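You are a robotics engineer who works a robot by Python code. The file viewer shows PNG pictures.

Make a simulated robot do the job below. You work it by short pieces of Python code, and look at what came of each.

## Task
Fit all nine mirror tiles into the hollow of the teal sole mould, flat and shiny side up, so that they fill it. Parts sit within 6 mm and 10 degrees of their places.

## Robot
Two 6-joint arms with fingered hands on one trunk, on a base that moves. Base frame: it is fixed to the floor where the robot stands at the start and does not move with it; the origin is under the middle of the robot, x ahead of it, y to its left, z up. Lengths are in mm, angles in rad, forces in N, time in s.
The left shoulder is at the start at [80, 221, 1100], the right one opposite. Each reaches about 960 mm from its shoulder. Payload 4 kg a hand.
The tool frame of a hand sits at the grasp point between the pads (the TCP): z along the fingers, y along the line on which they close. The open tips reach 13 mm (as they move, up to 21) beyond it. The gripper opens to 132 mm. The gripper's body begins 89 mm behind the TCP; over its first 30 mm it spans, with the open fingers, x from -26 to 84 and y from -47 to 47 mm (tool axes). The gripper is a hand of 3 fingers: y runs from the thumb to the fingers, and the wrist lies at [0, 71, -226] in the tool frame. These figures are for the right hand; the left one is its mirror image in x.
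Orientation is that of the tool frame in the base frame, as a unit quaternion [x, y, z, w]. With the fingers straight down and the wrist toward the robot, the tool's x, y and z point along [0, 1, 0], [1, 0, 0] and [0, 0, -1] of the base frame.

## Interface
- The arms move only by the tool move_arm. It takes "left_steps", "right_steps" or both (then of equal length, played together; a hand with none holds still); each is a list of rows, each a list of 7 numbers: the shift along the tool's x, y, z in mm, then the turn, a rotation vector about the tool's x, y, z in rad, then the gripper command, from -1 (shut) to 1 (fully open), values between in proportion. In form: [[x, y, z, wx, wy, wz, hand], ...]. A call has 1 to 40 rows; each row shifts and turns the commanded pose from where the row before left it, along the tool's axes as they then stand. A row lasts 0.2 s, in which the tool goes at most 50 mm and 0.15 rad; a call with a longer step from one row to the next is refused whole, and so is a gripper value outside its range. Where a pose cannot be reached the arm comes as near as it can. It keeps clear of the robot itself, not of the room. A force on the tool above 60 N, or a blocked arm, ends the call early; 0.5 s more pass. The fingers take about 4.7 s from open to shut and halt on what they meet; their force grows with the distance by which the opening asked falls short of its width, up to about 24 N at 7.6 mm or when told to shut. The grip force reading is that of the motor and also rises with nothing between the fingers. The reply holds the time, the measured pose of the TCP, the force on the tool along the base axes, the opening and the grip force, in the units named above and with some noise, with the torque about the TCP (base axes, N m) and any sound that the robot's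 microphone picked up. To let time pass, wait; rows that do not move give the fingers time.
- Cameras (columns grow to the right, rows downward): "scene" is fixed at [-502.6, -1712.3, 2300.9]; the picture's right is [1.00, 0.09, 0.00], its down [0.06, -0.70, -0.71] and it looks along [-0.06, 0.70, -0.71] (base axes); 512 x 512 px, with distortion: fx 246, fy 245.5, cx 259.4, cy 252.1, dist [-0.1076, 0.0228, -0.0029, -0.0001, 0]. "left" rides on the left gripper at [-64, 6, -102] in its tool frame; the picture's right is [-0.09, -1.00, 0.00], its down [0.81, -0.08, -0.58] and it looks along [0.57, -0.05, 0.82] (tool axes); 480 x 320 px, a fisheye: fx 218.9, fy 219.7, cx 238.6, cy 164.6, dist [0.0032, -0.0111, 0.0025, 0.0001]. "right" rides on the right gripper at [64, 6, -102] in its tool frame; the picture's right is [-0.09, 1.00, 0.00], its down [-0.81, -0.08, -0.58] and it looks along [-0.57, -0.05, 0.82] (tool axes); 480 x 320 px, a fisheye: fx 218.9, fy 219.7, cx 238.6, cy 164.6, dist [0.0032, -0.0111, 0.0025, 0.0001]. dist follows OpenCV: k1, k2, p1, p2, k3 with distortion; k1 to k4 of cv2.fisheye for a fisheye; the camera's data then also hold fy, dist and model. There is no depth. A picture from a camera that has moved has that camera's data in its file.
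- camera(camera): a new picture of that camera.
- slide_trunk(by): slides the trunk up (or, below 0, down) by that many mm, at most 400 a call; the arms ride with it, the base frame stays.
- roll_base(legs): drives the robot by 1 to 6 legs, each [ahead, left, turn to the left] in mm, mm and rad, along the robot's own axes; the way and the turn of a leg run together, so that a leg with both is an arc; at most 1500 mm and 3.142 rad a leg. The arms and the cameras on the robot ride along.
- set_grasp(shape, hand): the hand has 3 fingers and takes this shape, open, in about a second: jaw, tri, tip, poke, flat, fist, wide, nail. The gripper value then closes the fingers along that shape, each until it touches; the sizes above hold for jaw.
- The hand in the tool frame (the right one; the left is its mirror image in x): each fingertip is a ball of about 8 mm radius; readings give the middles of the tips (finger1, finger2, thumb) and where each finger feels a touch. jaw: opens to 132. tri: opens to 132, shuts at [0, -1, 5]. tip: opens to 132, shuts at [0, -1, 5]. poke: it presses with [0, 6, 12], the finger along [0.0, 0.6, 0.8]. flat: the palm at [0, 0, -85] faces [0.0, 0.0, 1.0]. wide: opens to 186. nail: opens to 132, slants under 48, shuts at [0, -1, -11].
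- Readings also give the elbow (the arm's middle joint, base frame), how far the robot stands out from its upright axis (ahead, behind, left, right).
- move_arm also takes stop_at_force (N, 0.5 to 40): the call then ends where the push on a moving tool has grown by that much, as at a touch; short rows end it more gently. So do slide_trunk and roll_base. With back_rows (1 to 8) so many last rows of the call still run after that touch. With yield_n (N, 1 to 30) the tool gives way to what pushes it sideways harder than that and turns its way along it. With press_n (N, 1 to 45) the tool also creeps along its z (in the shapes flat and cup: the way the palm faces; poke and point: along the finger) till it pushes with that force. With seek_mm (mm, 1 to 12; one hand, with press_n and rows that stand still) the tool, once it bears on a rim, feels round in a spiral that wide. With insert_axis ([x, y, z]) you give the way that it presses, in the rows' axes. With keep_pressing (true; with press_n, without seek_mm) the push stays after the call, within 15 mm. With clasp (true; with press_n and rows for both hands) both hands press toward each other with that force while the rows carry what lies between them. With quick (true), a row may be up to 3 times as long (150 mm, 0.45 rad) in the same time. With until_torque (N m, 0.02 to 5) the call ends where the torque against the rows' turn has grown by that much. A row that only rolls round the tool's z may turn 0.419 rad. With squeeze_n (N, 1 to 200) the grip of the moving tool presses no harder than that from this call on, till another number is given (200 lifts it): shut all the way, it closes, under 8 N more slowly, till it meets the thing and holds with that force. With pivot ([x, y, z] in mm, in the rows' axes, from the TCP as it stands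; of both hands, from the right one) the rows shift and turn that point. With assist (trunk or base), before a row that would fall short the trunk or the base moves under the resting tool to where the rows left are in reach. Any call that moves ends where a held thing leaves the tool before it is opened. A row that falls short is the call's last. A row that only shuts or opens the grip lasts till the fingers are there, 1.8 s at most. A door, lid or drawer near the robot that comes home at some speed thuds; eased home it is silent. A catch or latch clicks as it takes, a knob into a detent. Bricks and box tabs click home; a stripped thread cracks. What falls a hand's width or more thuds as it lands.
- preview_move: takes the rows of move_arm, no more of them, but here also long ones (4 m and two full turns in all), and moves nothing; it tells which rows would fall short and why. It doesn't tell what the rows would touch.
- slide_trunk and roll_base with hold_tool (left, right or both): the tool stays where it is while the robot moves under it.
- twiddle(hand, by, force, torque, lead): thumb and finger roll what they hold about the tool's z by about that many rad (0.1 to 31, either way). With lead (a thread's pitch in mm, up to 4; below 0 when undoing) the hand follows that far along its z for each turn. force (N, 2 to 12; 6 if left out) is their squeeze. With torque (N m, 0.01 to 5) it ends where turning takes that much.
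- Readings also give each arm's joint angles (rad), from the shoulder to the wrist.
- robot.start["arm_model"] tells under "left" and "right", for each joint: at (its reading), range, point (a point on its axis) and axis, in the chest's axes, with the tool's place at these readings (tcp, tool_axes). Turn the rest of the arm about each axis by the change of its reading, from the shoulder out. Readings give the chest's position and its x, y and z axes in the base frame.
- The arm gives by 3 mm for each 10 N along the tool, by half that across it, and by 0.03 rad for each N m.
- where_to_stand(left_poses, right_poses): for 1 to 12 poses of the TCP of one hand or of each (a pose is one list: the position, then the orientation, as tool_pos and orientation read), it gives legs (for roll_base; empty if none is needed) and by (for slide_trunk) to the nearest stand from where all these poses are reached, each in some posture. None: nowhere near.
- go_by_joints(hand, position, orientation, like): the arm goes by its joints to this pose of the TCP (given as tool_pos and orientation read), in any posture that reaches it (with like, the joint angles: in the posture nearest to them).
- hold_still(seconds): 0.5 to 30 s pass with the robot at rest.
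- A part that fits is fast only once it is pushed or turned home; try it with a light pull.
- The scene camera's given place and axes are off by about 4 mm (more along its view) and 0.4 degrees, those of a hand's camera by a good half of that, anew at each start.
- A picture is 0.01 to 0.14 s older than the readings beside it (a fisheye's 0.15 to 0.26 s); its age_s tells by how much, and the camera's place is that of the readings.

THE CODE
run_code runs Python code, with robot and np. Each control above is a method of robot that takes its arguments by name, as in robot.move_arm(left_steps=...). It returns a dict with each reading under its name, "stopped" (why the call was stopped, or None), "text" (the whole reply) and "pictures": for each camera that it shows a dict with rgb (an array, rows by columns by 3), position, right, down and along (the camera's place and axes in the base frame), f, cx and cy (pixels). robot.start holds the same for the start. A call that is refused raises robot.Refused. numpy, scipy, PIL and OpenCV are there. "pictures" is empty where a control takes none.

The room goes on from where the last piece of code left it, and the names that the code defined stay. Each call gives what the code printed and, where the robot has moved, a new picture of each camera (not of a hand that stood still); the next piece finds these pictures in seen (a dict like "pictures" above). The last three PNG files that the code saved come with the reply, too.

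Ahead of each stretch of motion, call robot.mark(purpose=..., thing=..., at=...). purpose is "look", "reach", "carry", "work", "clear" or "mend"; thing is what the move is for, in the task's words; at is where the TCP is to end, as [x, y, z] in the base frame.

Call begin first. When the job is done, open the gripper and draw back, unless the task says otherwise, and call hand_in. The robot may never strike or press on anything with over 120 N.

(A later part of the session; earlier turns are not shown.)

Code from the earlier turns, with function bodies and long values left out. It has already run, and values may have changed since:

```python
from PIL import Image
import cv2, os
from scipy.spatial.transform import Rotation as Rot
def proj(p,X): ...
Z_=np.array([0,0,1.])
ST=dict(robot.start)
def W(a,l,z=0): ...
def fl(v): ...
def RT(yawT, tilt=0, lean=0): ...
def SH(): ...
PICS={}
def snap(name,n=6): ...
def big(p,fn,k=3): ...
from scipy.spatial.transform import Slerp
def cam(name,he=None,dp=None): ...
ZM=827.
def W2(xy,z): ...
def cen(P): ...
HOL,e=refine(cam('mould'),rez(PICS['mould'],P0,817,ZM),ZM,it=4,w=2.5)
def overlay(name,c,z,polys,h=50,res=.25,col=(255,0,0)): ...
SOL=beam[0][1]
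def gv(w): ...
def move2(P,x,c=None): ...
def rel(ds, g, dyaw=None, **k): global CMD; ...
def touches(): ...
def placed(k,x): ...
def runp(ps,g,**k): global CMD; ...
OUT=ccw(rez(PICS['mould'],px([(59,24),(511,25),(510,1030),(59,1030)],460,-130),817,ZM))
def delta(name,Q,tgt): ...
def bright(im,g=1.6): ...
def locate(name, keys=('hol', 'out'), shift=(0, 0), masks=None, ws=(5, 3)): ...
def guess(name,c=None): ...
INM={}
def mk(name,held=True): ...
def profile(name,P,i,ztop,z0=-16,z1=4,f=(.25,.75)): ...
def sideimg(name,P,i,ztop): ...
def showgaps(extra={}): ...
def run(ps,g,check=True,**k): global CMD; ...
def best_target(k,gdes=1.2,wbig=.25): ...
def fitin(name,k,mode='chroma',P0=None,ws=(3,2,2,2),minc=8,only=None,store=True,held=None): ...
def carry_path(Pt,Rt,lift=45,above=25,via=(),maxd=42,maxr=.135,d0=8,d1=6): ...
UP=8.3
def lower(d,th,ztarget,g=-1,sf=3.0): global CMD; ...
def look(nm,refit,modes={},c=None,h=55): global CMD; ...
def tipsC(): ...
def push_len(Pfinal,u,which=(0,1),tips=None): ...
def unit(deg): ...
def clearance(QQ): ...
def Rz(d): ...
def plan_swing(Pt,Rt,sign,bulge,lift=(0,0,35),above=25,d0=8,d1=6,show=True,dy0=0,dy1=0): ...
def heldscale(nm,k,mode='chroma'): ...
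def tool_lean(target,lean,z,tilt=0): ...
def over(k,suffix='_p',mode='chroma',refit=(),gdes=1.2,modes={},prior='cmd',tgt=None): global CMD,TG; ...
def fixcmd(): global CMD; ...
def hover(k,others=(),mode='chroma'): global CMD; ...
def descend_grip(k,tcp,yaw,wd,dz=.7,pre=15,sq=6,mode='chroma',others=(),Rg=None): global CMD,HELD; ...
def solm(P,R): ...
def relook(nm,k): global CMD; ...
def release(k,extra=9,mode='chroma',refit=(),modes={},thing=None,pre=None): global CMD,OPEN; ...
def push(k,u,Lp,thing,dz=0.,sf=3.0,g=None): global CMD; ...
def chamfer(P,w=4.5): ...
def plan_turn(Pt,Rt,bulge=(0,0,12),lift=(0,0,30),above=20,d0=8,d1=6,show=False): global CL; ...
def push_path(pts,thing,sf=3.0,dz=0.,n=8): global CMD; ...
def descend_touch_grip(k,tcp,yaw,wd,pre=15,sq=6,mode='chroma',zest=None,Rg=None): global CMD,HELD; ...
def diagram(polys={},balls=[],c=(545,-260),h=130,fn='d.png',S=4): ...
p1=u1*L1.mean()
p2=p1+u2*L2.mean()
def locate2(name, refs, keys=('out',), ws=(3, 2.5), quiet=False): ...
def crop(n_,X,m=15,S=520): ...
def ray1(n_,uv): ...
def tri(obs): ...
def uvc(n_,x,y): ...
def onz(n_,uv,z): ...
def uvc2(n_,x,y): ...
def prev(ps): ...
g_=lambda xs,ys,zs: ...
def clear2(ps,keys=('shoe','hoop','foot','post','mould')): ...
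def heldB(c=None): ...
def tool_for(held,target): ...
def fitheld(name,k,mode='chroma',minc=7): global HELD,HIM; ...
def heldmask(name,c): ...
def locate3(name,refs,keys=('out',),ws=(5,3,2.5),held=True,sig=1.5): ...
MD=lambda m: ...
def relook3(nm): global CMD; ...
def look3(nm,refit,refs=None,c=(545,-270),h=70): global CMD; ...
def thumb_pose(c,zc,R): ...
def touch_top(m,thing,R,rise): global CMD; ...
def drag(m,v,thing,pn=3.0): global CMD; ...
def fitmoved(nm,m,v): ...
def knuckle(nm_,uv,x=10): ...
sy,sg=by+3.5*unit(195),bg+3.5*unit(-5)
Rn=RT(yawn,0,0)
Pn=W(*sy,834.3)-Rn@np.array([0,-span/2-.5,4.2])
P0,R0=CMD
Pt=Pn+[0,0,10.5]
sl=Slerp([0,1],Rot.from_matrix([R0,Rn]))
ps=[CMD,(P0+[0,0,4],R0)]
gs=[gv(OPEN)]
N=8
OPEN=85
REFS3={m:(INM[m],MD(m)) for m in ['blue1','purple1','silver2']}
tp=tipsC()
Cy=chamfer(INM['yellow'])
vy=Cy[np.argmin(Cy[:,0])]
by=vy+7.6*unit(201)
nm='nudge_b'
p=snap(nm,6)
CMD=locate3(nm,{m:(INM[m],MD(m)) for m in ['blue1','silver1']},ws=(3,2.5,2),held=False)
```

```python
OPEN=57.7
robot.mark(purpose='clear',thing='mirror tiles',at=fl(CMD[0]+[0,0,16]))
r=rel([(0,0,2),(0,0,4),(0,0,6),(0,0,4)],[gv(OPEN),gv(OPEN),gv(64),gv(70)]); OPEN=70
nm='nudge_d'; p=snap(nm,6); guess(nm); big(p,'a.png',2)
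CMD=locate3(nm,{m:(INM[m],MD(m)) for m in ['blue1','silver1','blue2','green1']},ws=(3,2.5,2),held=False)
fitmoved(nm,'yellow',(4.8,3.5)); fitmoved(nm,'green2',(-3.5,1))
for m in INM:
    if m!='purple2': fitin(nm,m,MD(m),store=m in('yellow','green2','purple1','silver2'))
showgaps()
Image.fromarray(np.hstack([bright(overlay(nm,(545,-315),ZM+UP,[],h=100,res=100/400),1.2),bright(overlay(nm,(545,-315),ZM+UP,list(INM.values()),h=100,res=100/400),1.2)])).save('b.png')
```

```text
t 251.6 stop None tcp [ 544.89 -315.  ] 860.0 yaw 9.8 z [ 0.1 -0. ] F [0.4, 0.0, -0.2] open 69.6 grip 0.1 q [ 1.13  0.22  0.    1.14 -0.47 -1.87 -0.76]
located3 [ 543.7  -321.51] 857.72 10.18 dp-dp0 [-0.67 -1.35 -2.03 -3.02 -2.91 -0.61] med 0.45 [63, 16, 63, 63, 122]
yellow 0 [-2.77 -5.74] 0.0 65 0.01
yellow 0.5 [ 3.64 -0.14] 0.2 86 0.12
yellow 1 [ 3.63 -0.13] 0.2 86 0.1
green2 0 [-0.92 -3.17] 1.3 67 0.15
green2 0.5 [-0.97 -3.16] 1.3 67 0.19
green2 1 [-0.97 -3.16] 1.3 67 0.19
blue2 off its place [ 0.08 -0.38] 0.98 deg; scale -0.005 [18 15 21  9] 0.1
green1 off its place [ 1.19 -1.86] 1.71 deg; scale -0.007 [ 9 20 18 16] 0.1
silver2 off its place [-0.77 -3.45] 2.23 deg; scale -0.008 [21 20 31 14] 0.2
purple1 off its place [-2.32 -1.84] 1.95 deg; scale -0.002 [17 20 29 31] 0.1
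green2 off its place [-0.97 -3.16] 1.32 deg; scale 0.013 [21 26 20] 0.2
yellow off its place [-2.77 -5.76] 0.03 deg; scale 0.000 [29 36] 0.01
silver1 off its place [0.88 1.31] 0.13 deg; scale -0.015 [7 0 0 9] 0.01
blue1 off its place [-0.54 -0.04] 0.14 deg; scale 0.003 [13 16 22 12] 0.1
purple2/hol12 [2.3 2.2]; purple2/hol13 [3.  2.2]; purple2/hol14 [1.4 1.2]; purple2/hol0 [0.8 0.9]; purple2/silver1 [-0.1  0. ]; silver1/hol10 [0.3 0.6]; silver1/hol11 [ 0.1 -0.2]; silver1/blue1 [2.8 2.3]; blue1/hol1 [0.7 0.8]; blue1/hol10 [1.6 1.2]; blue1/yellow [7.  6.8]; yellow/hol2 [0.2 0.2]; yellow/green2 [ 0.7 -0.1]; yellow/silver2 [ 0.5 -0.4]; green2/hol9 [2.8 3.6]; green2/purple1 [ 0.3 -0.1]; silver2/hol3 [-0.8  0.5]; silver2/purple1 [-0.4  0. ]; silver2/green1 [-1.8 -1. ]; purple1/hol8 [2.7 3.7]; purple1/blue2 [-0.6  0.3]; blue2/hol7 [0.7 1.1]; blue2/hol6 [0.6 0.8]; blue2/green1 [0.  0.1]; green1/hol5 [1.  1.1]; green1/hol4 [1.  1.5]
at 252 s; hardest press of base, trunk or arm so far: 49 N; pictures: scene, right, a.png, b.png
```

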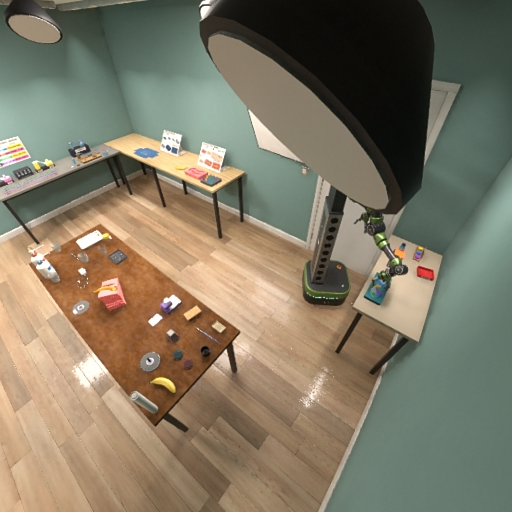

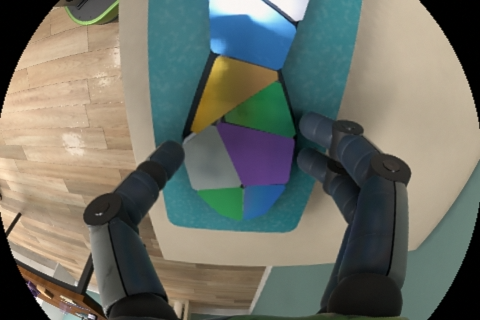

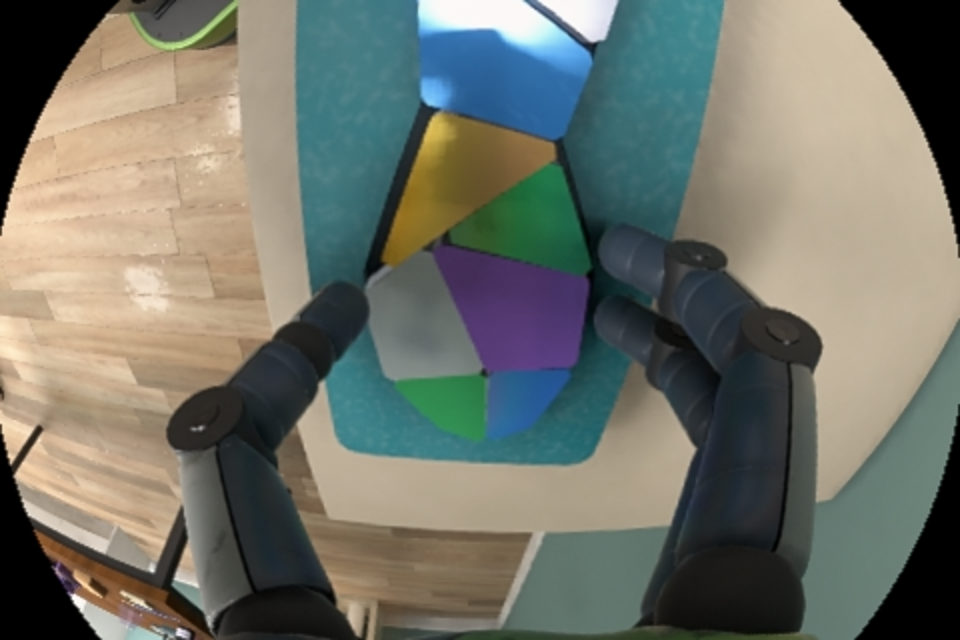

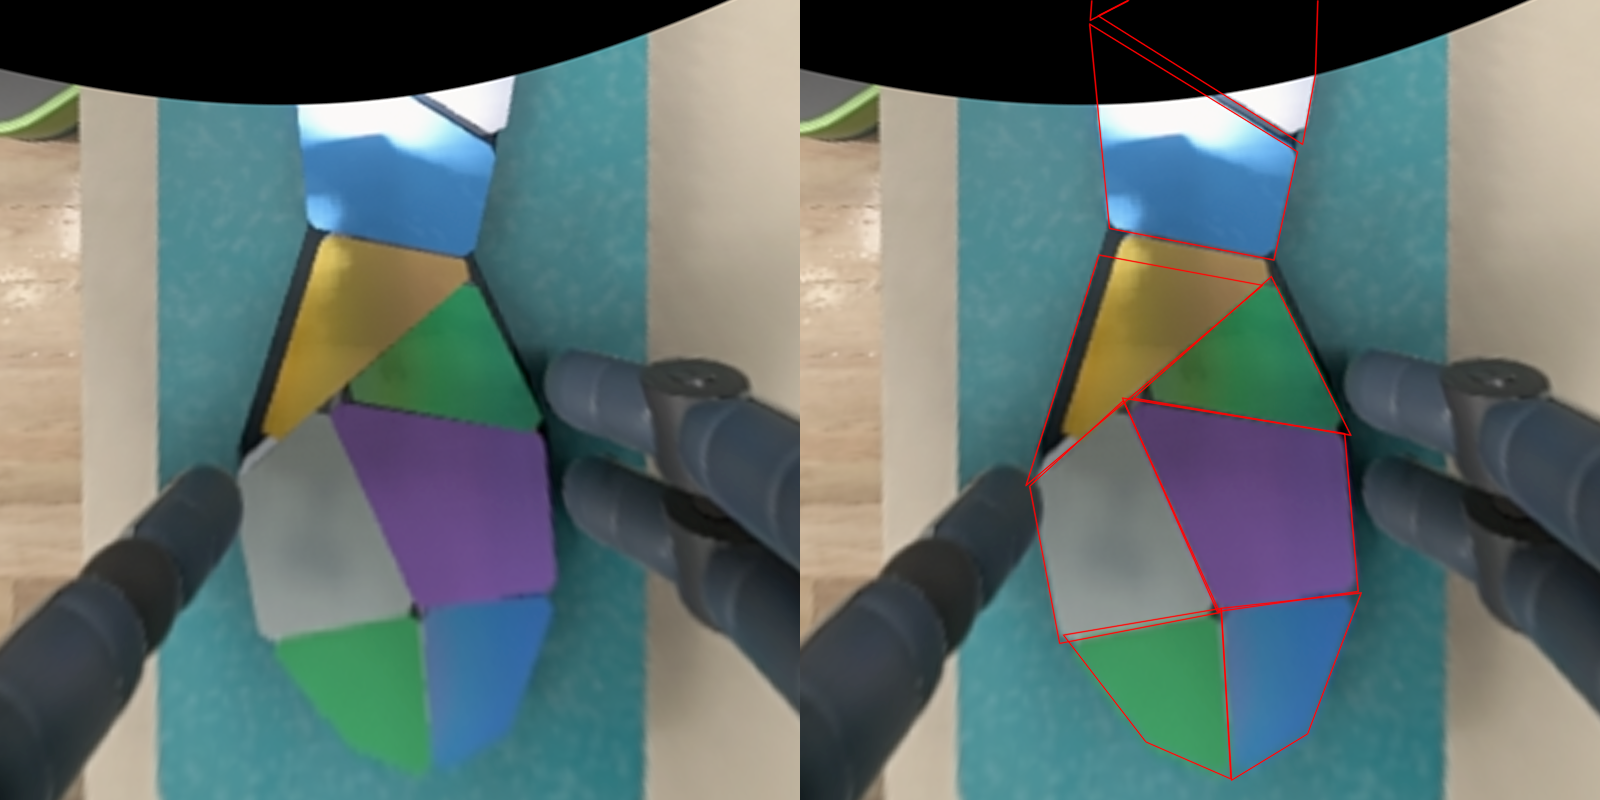

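```python
fitin(nm,'yellow',P0=move2(placed('yellow',SOL['yellow']),np.array([3.6,-.1,0])),ws=(1.5,1.5))
for m in ('blue2','green1'): fitin(nm,m)
best=None
for a_,l_,z_ in ((470,-200,930),):
    Pt=W(a_,l_,z_); rad=Pt-SH(); ax=np.cross(rad,Z_); ax/=np.linalg.norm(ax)
    for an in np.arange(0,30,1.):
        Rt=Rot.from_rotvec(ax*np.radians(an)).as_matrix()@RT(10); q=solm(Pt,Rt)
        if q is not None and q[5]>-1.95: break
    PICS['_v']=dict(PICS[nm],tool=(Pt,Rt),dp=np.zeros(6)); uv=proj(cam('_v'),W2(HOL,ZM+UP)); del PICS['_v']; print(an,q,uv.min(0),uv.max(0))
fixcmd()
ps=plan_turn(Pt,Rt,bulge=(0,0,12),lift=(0,0,8),above=0); c2=clear2(ps); print(c2)
assert c2['shoe'][0]>50 and c2['hoop'][0]>50
robot.mark(purpose='clear',thing='mirror tiles',at=fl(Pt))
r=runp(ps,1.0)
nm='final'; p=snap(nm,8); guess(nm); big(p,'a.png',2)
Image.fromarray(np.hstack([bright(overlay(nm,(545,-295),ZM+UP,[],h=140,res=140/450),1.1)[:,200:700],bright(overlay(nm,(545,-295),ZM+UP,list(INM.values()),h=140,res=140/450),1.1)[:,200:700]])).save('b.png')
```

```text
yellow off its place [ 3.63 -0.14] 0.18 deg; scale 0.009 [29 38 19] 0.1
blue2 off its place [ 0.08 -0.38] 0.98 deg; scale -0.005 [18 15 21  9] 0.1
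green1 off its place [ 1.19 -1.86] 1.71 deg; scale -0.007 [ 9 20 18 16] 0.1
16.0 [ 0.92 -0.32  0.    1.92 -0.4  -1.94 -0.54] [237.04  56.67] [317.42 208.38]
turn 1 tilt 16 9 every row is in reach {'shoe': 158, 'sign': 491, 'rack': 436, 'tray': 329, 'mould': 15, 'wallA': 267, 'wallL': 538, 'table': 46, 'leftarm': 208, 'hoop': 166, 'foot': 209, 'post': 179} [ 0.92 -0.32  0.    1.13 -0.48 -1.97 -0.78] [ 1.14  0.23  0.    1.92 -0.4  -1.87 -0.54]
{'shoe': (142, 8), 'hoop': (152, 8), 'foot': (203, 8), 'post': (163, 8), 'mould': (12, 0)}
t 253.8 stop None tcp [ 470.31 -193.1 ] 931.7 yaw 11.0 z [13.7 -8.3] F [-0.1, -0.5, -1.3] open 131.5 grip 0.0 q [ 0.89 -0.32  0.    1.93 -0.39 -1.95 -0.52]
  dev (array([0.31, 6.9 , 1.7 ]), array([-7.07, -0.41, -3.18]))
at 254 s; hardest press of base, trunk or arm so far: 49 N; pictures: scene, right, a.png, b.png
```

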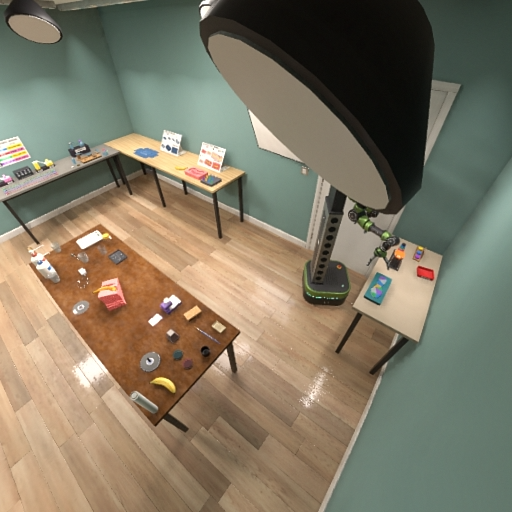

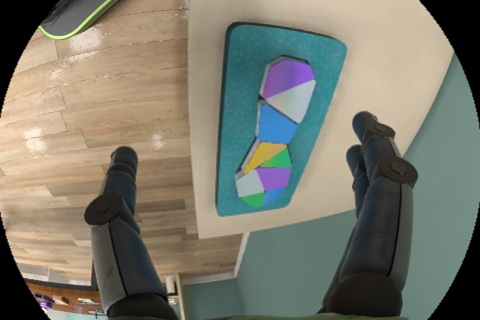

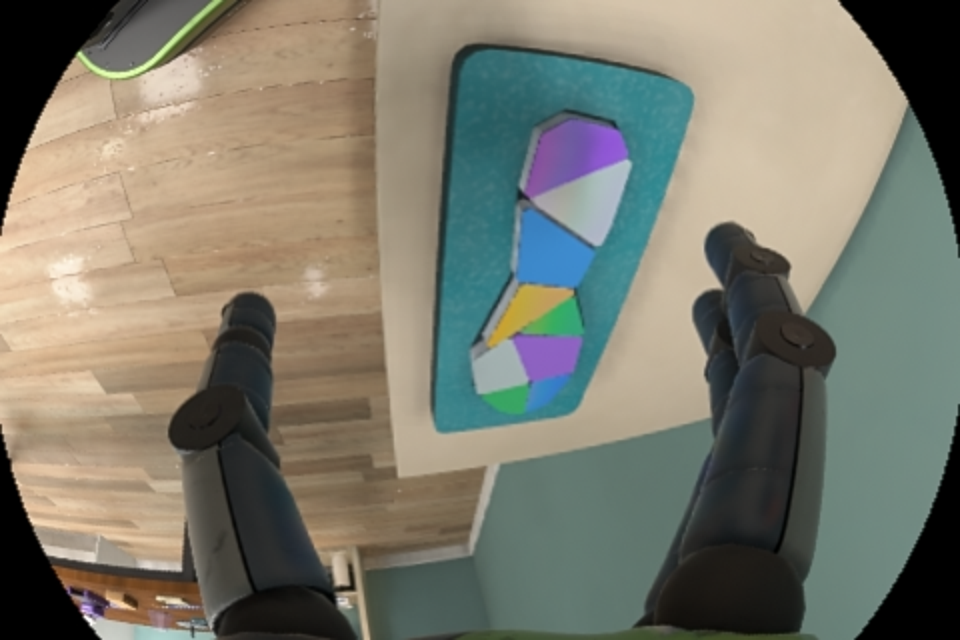

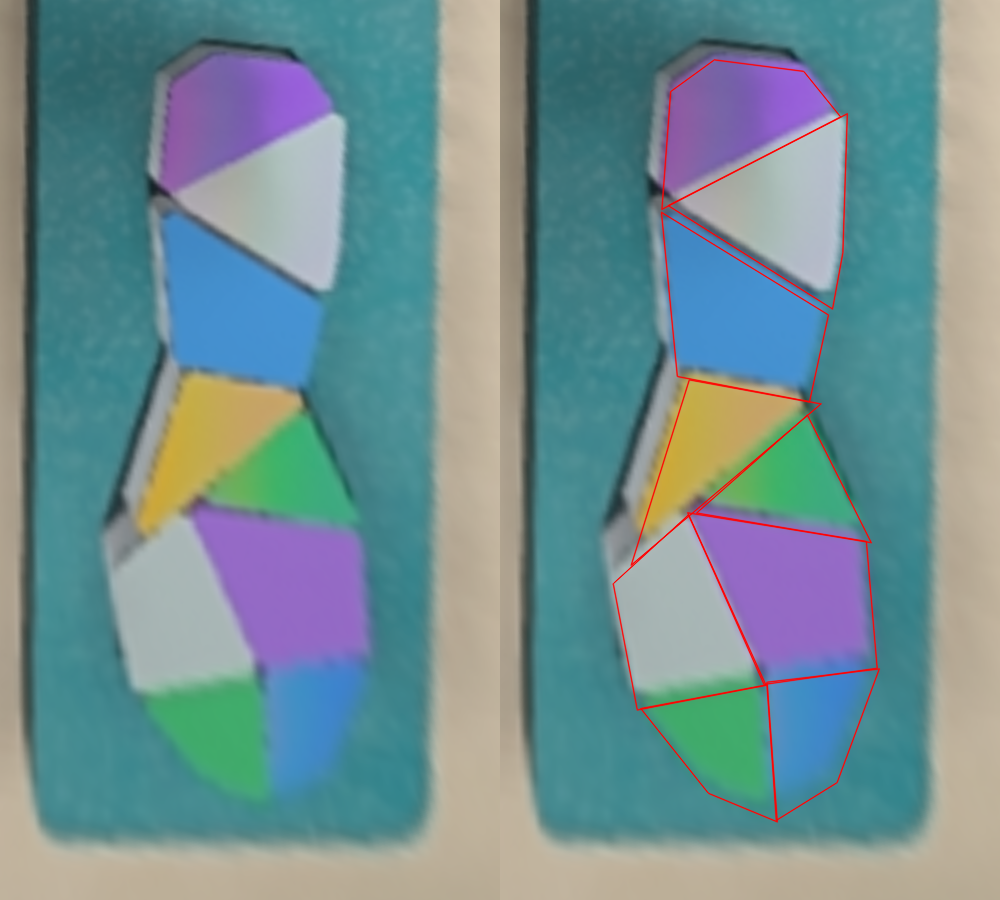

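```python
guess(nm,(CMD[0]+W(.5,-3,0),CMD[1]))
_=locate3(nm,{m:(INM[m],MD(m)) for m in INM},ws=(3,2.5,2.5),held=False,sig=3)
for m in INM:
    Q=fitin(nm,m,MD(m),store=False,ws=(2.5,2.5)); print('     against the close view',(cen(Q)-cen(INM[m])).round(1),'worst corner off place',np.linalg.norm(chamfer(INM[m])-chamfer(placed(m,SOL[m])),axis=1).max().round(1))
Image.fromarray(np.hstack([bright(overlay(nm,(545,-295),ZM,[HOL,OUT],h=155,res=155/450),1.1)[:,200:700],bright(overlay(nm,(545,-295),ZM+UP,list(INM.values()),h=140,res=140/450),1.1)[:,200:700]])).save('b.png')
s0=robot.start['pictures']['scene']['rgb']; s1=robot.camera(camera='scene')['pictures']['scene']['rgb']
Image.fromarray(np.hstack([cv2.resize(np.asarray(s)[170:340,300:470],None,fx=4,fy=4,interpolation=cv2.INTER_CUBIC) for s in (s0,s1)])).save('c.png')
```

```text
located3 [ 470.35 -199.87] 931.31 11.48 dp-dp0 [-0.04  0.46  0.63 -2.01  1.88  6.41] med 0.18 [63, 63, 84, 97, 67, 86, 78, 92, 92, 246]
blue2 off its place [ 0.19 -0.27] 1.88 deg; scale 0.006 [18 15 21  9] 0.11
     against the close view [0.1 0.1] worst corner off place 0.8
green1 off its place [ 1.32 -1.77] 2.11 deg; scale -0.015 [ 9 20 18 16] 0.19
     against the close view [0.1 0.1] worst corner off place 2.7
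silver2 off its place [-0.64 -3.69] 2.31 deg; scale 0.002 [21 20 31 14] 0.3
     against the close view [ 0.1 -0.2] worst corner off place 4.5
purple1 off its place [-2.25 -1.56] 1.78 deg; scale -0.006 [17 20 29 31] 0.2
     against the close view [0.1 0.3] worst corner off place 4.3
green2 off its place [-0.8  -3.13] 0.9 deg; scale -0.001 [21 26 20] 0.1
     against the close view [0.2 0. ] worst corner off place 3.9
yellow off its place [ 3.8  -0.12] -0.15 deg; scale 0.016 [29 38 19] 0.2
     against the close view [0.2 0. ] worst corner off place 3.7
purple2 off its place [-0.63 -1.18] -0.45 deg; scale 0.001 [ 7 14  7 17 33] 0.09
     against the close view [-0.1 -0.1] worst corner off place 1.4
silver1 off its place [1.21 1.01] -0.33 deg; scale -0.003 [ 7 22 32 31] 0.1
     against the close view [0.1 0.1] worst corner off place 1.7
blue1 off its place [-0.26  0.04] -0.47 deg; scale 0.002 [32 26 22 12] 0.1
     against the close view [0.1 0.2] worst corner off place 0.5
at 254 s; hardest press of base, trunk or arm so far: 49 N; pictures: b.png, c.png
```

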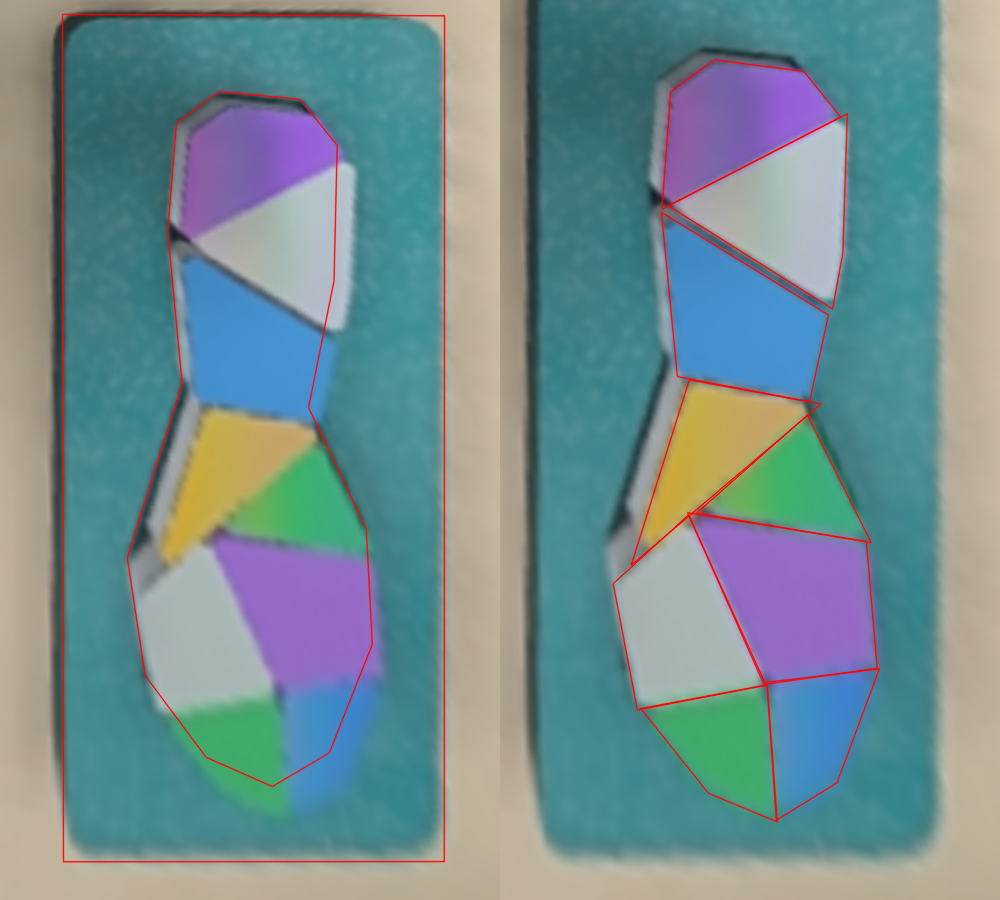

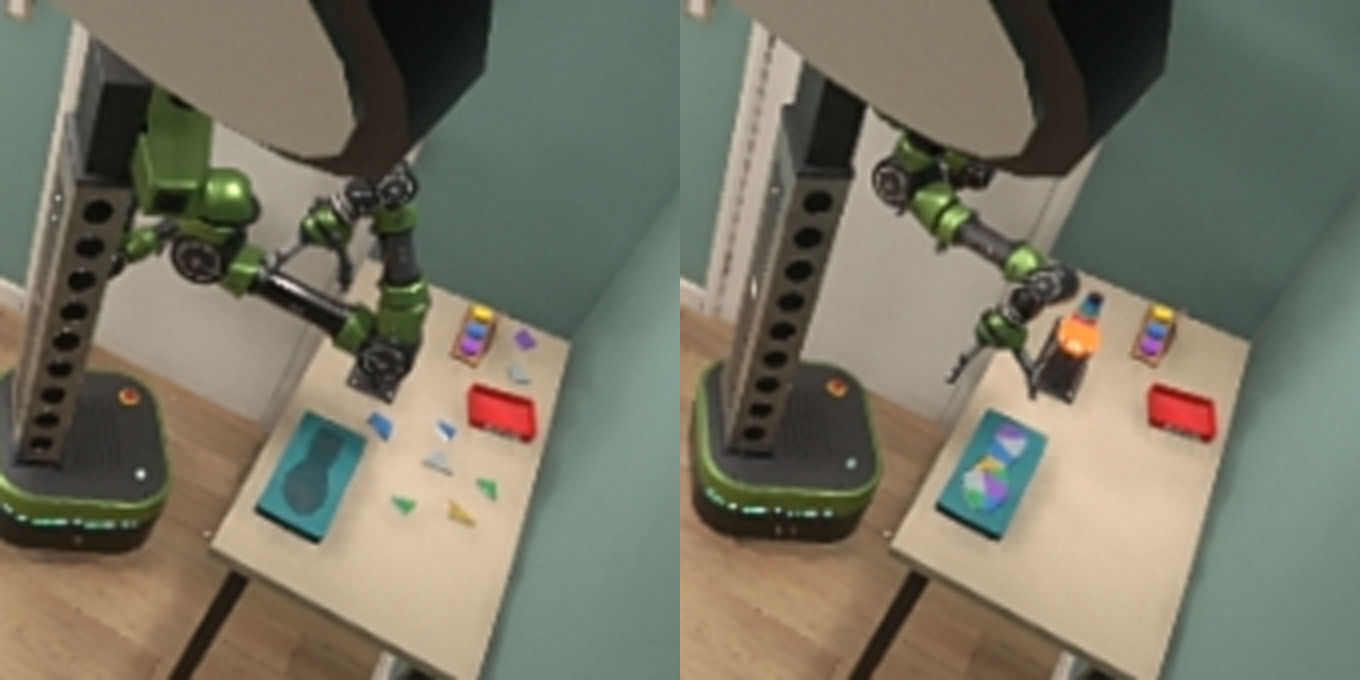

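Request:
hand_in()

```text
Handed in.
```

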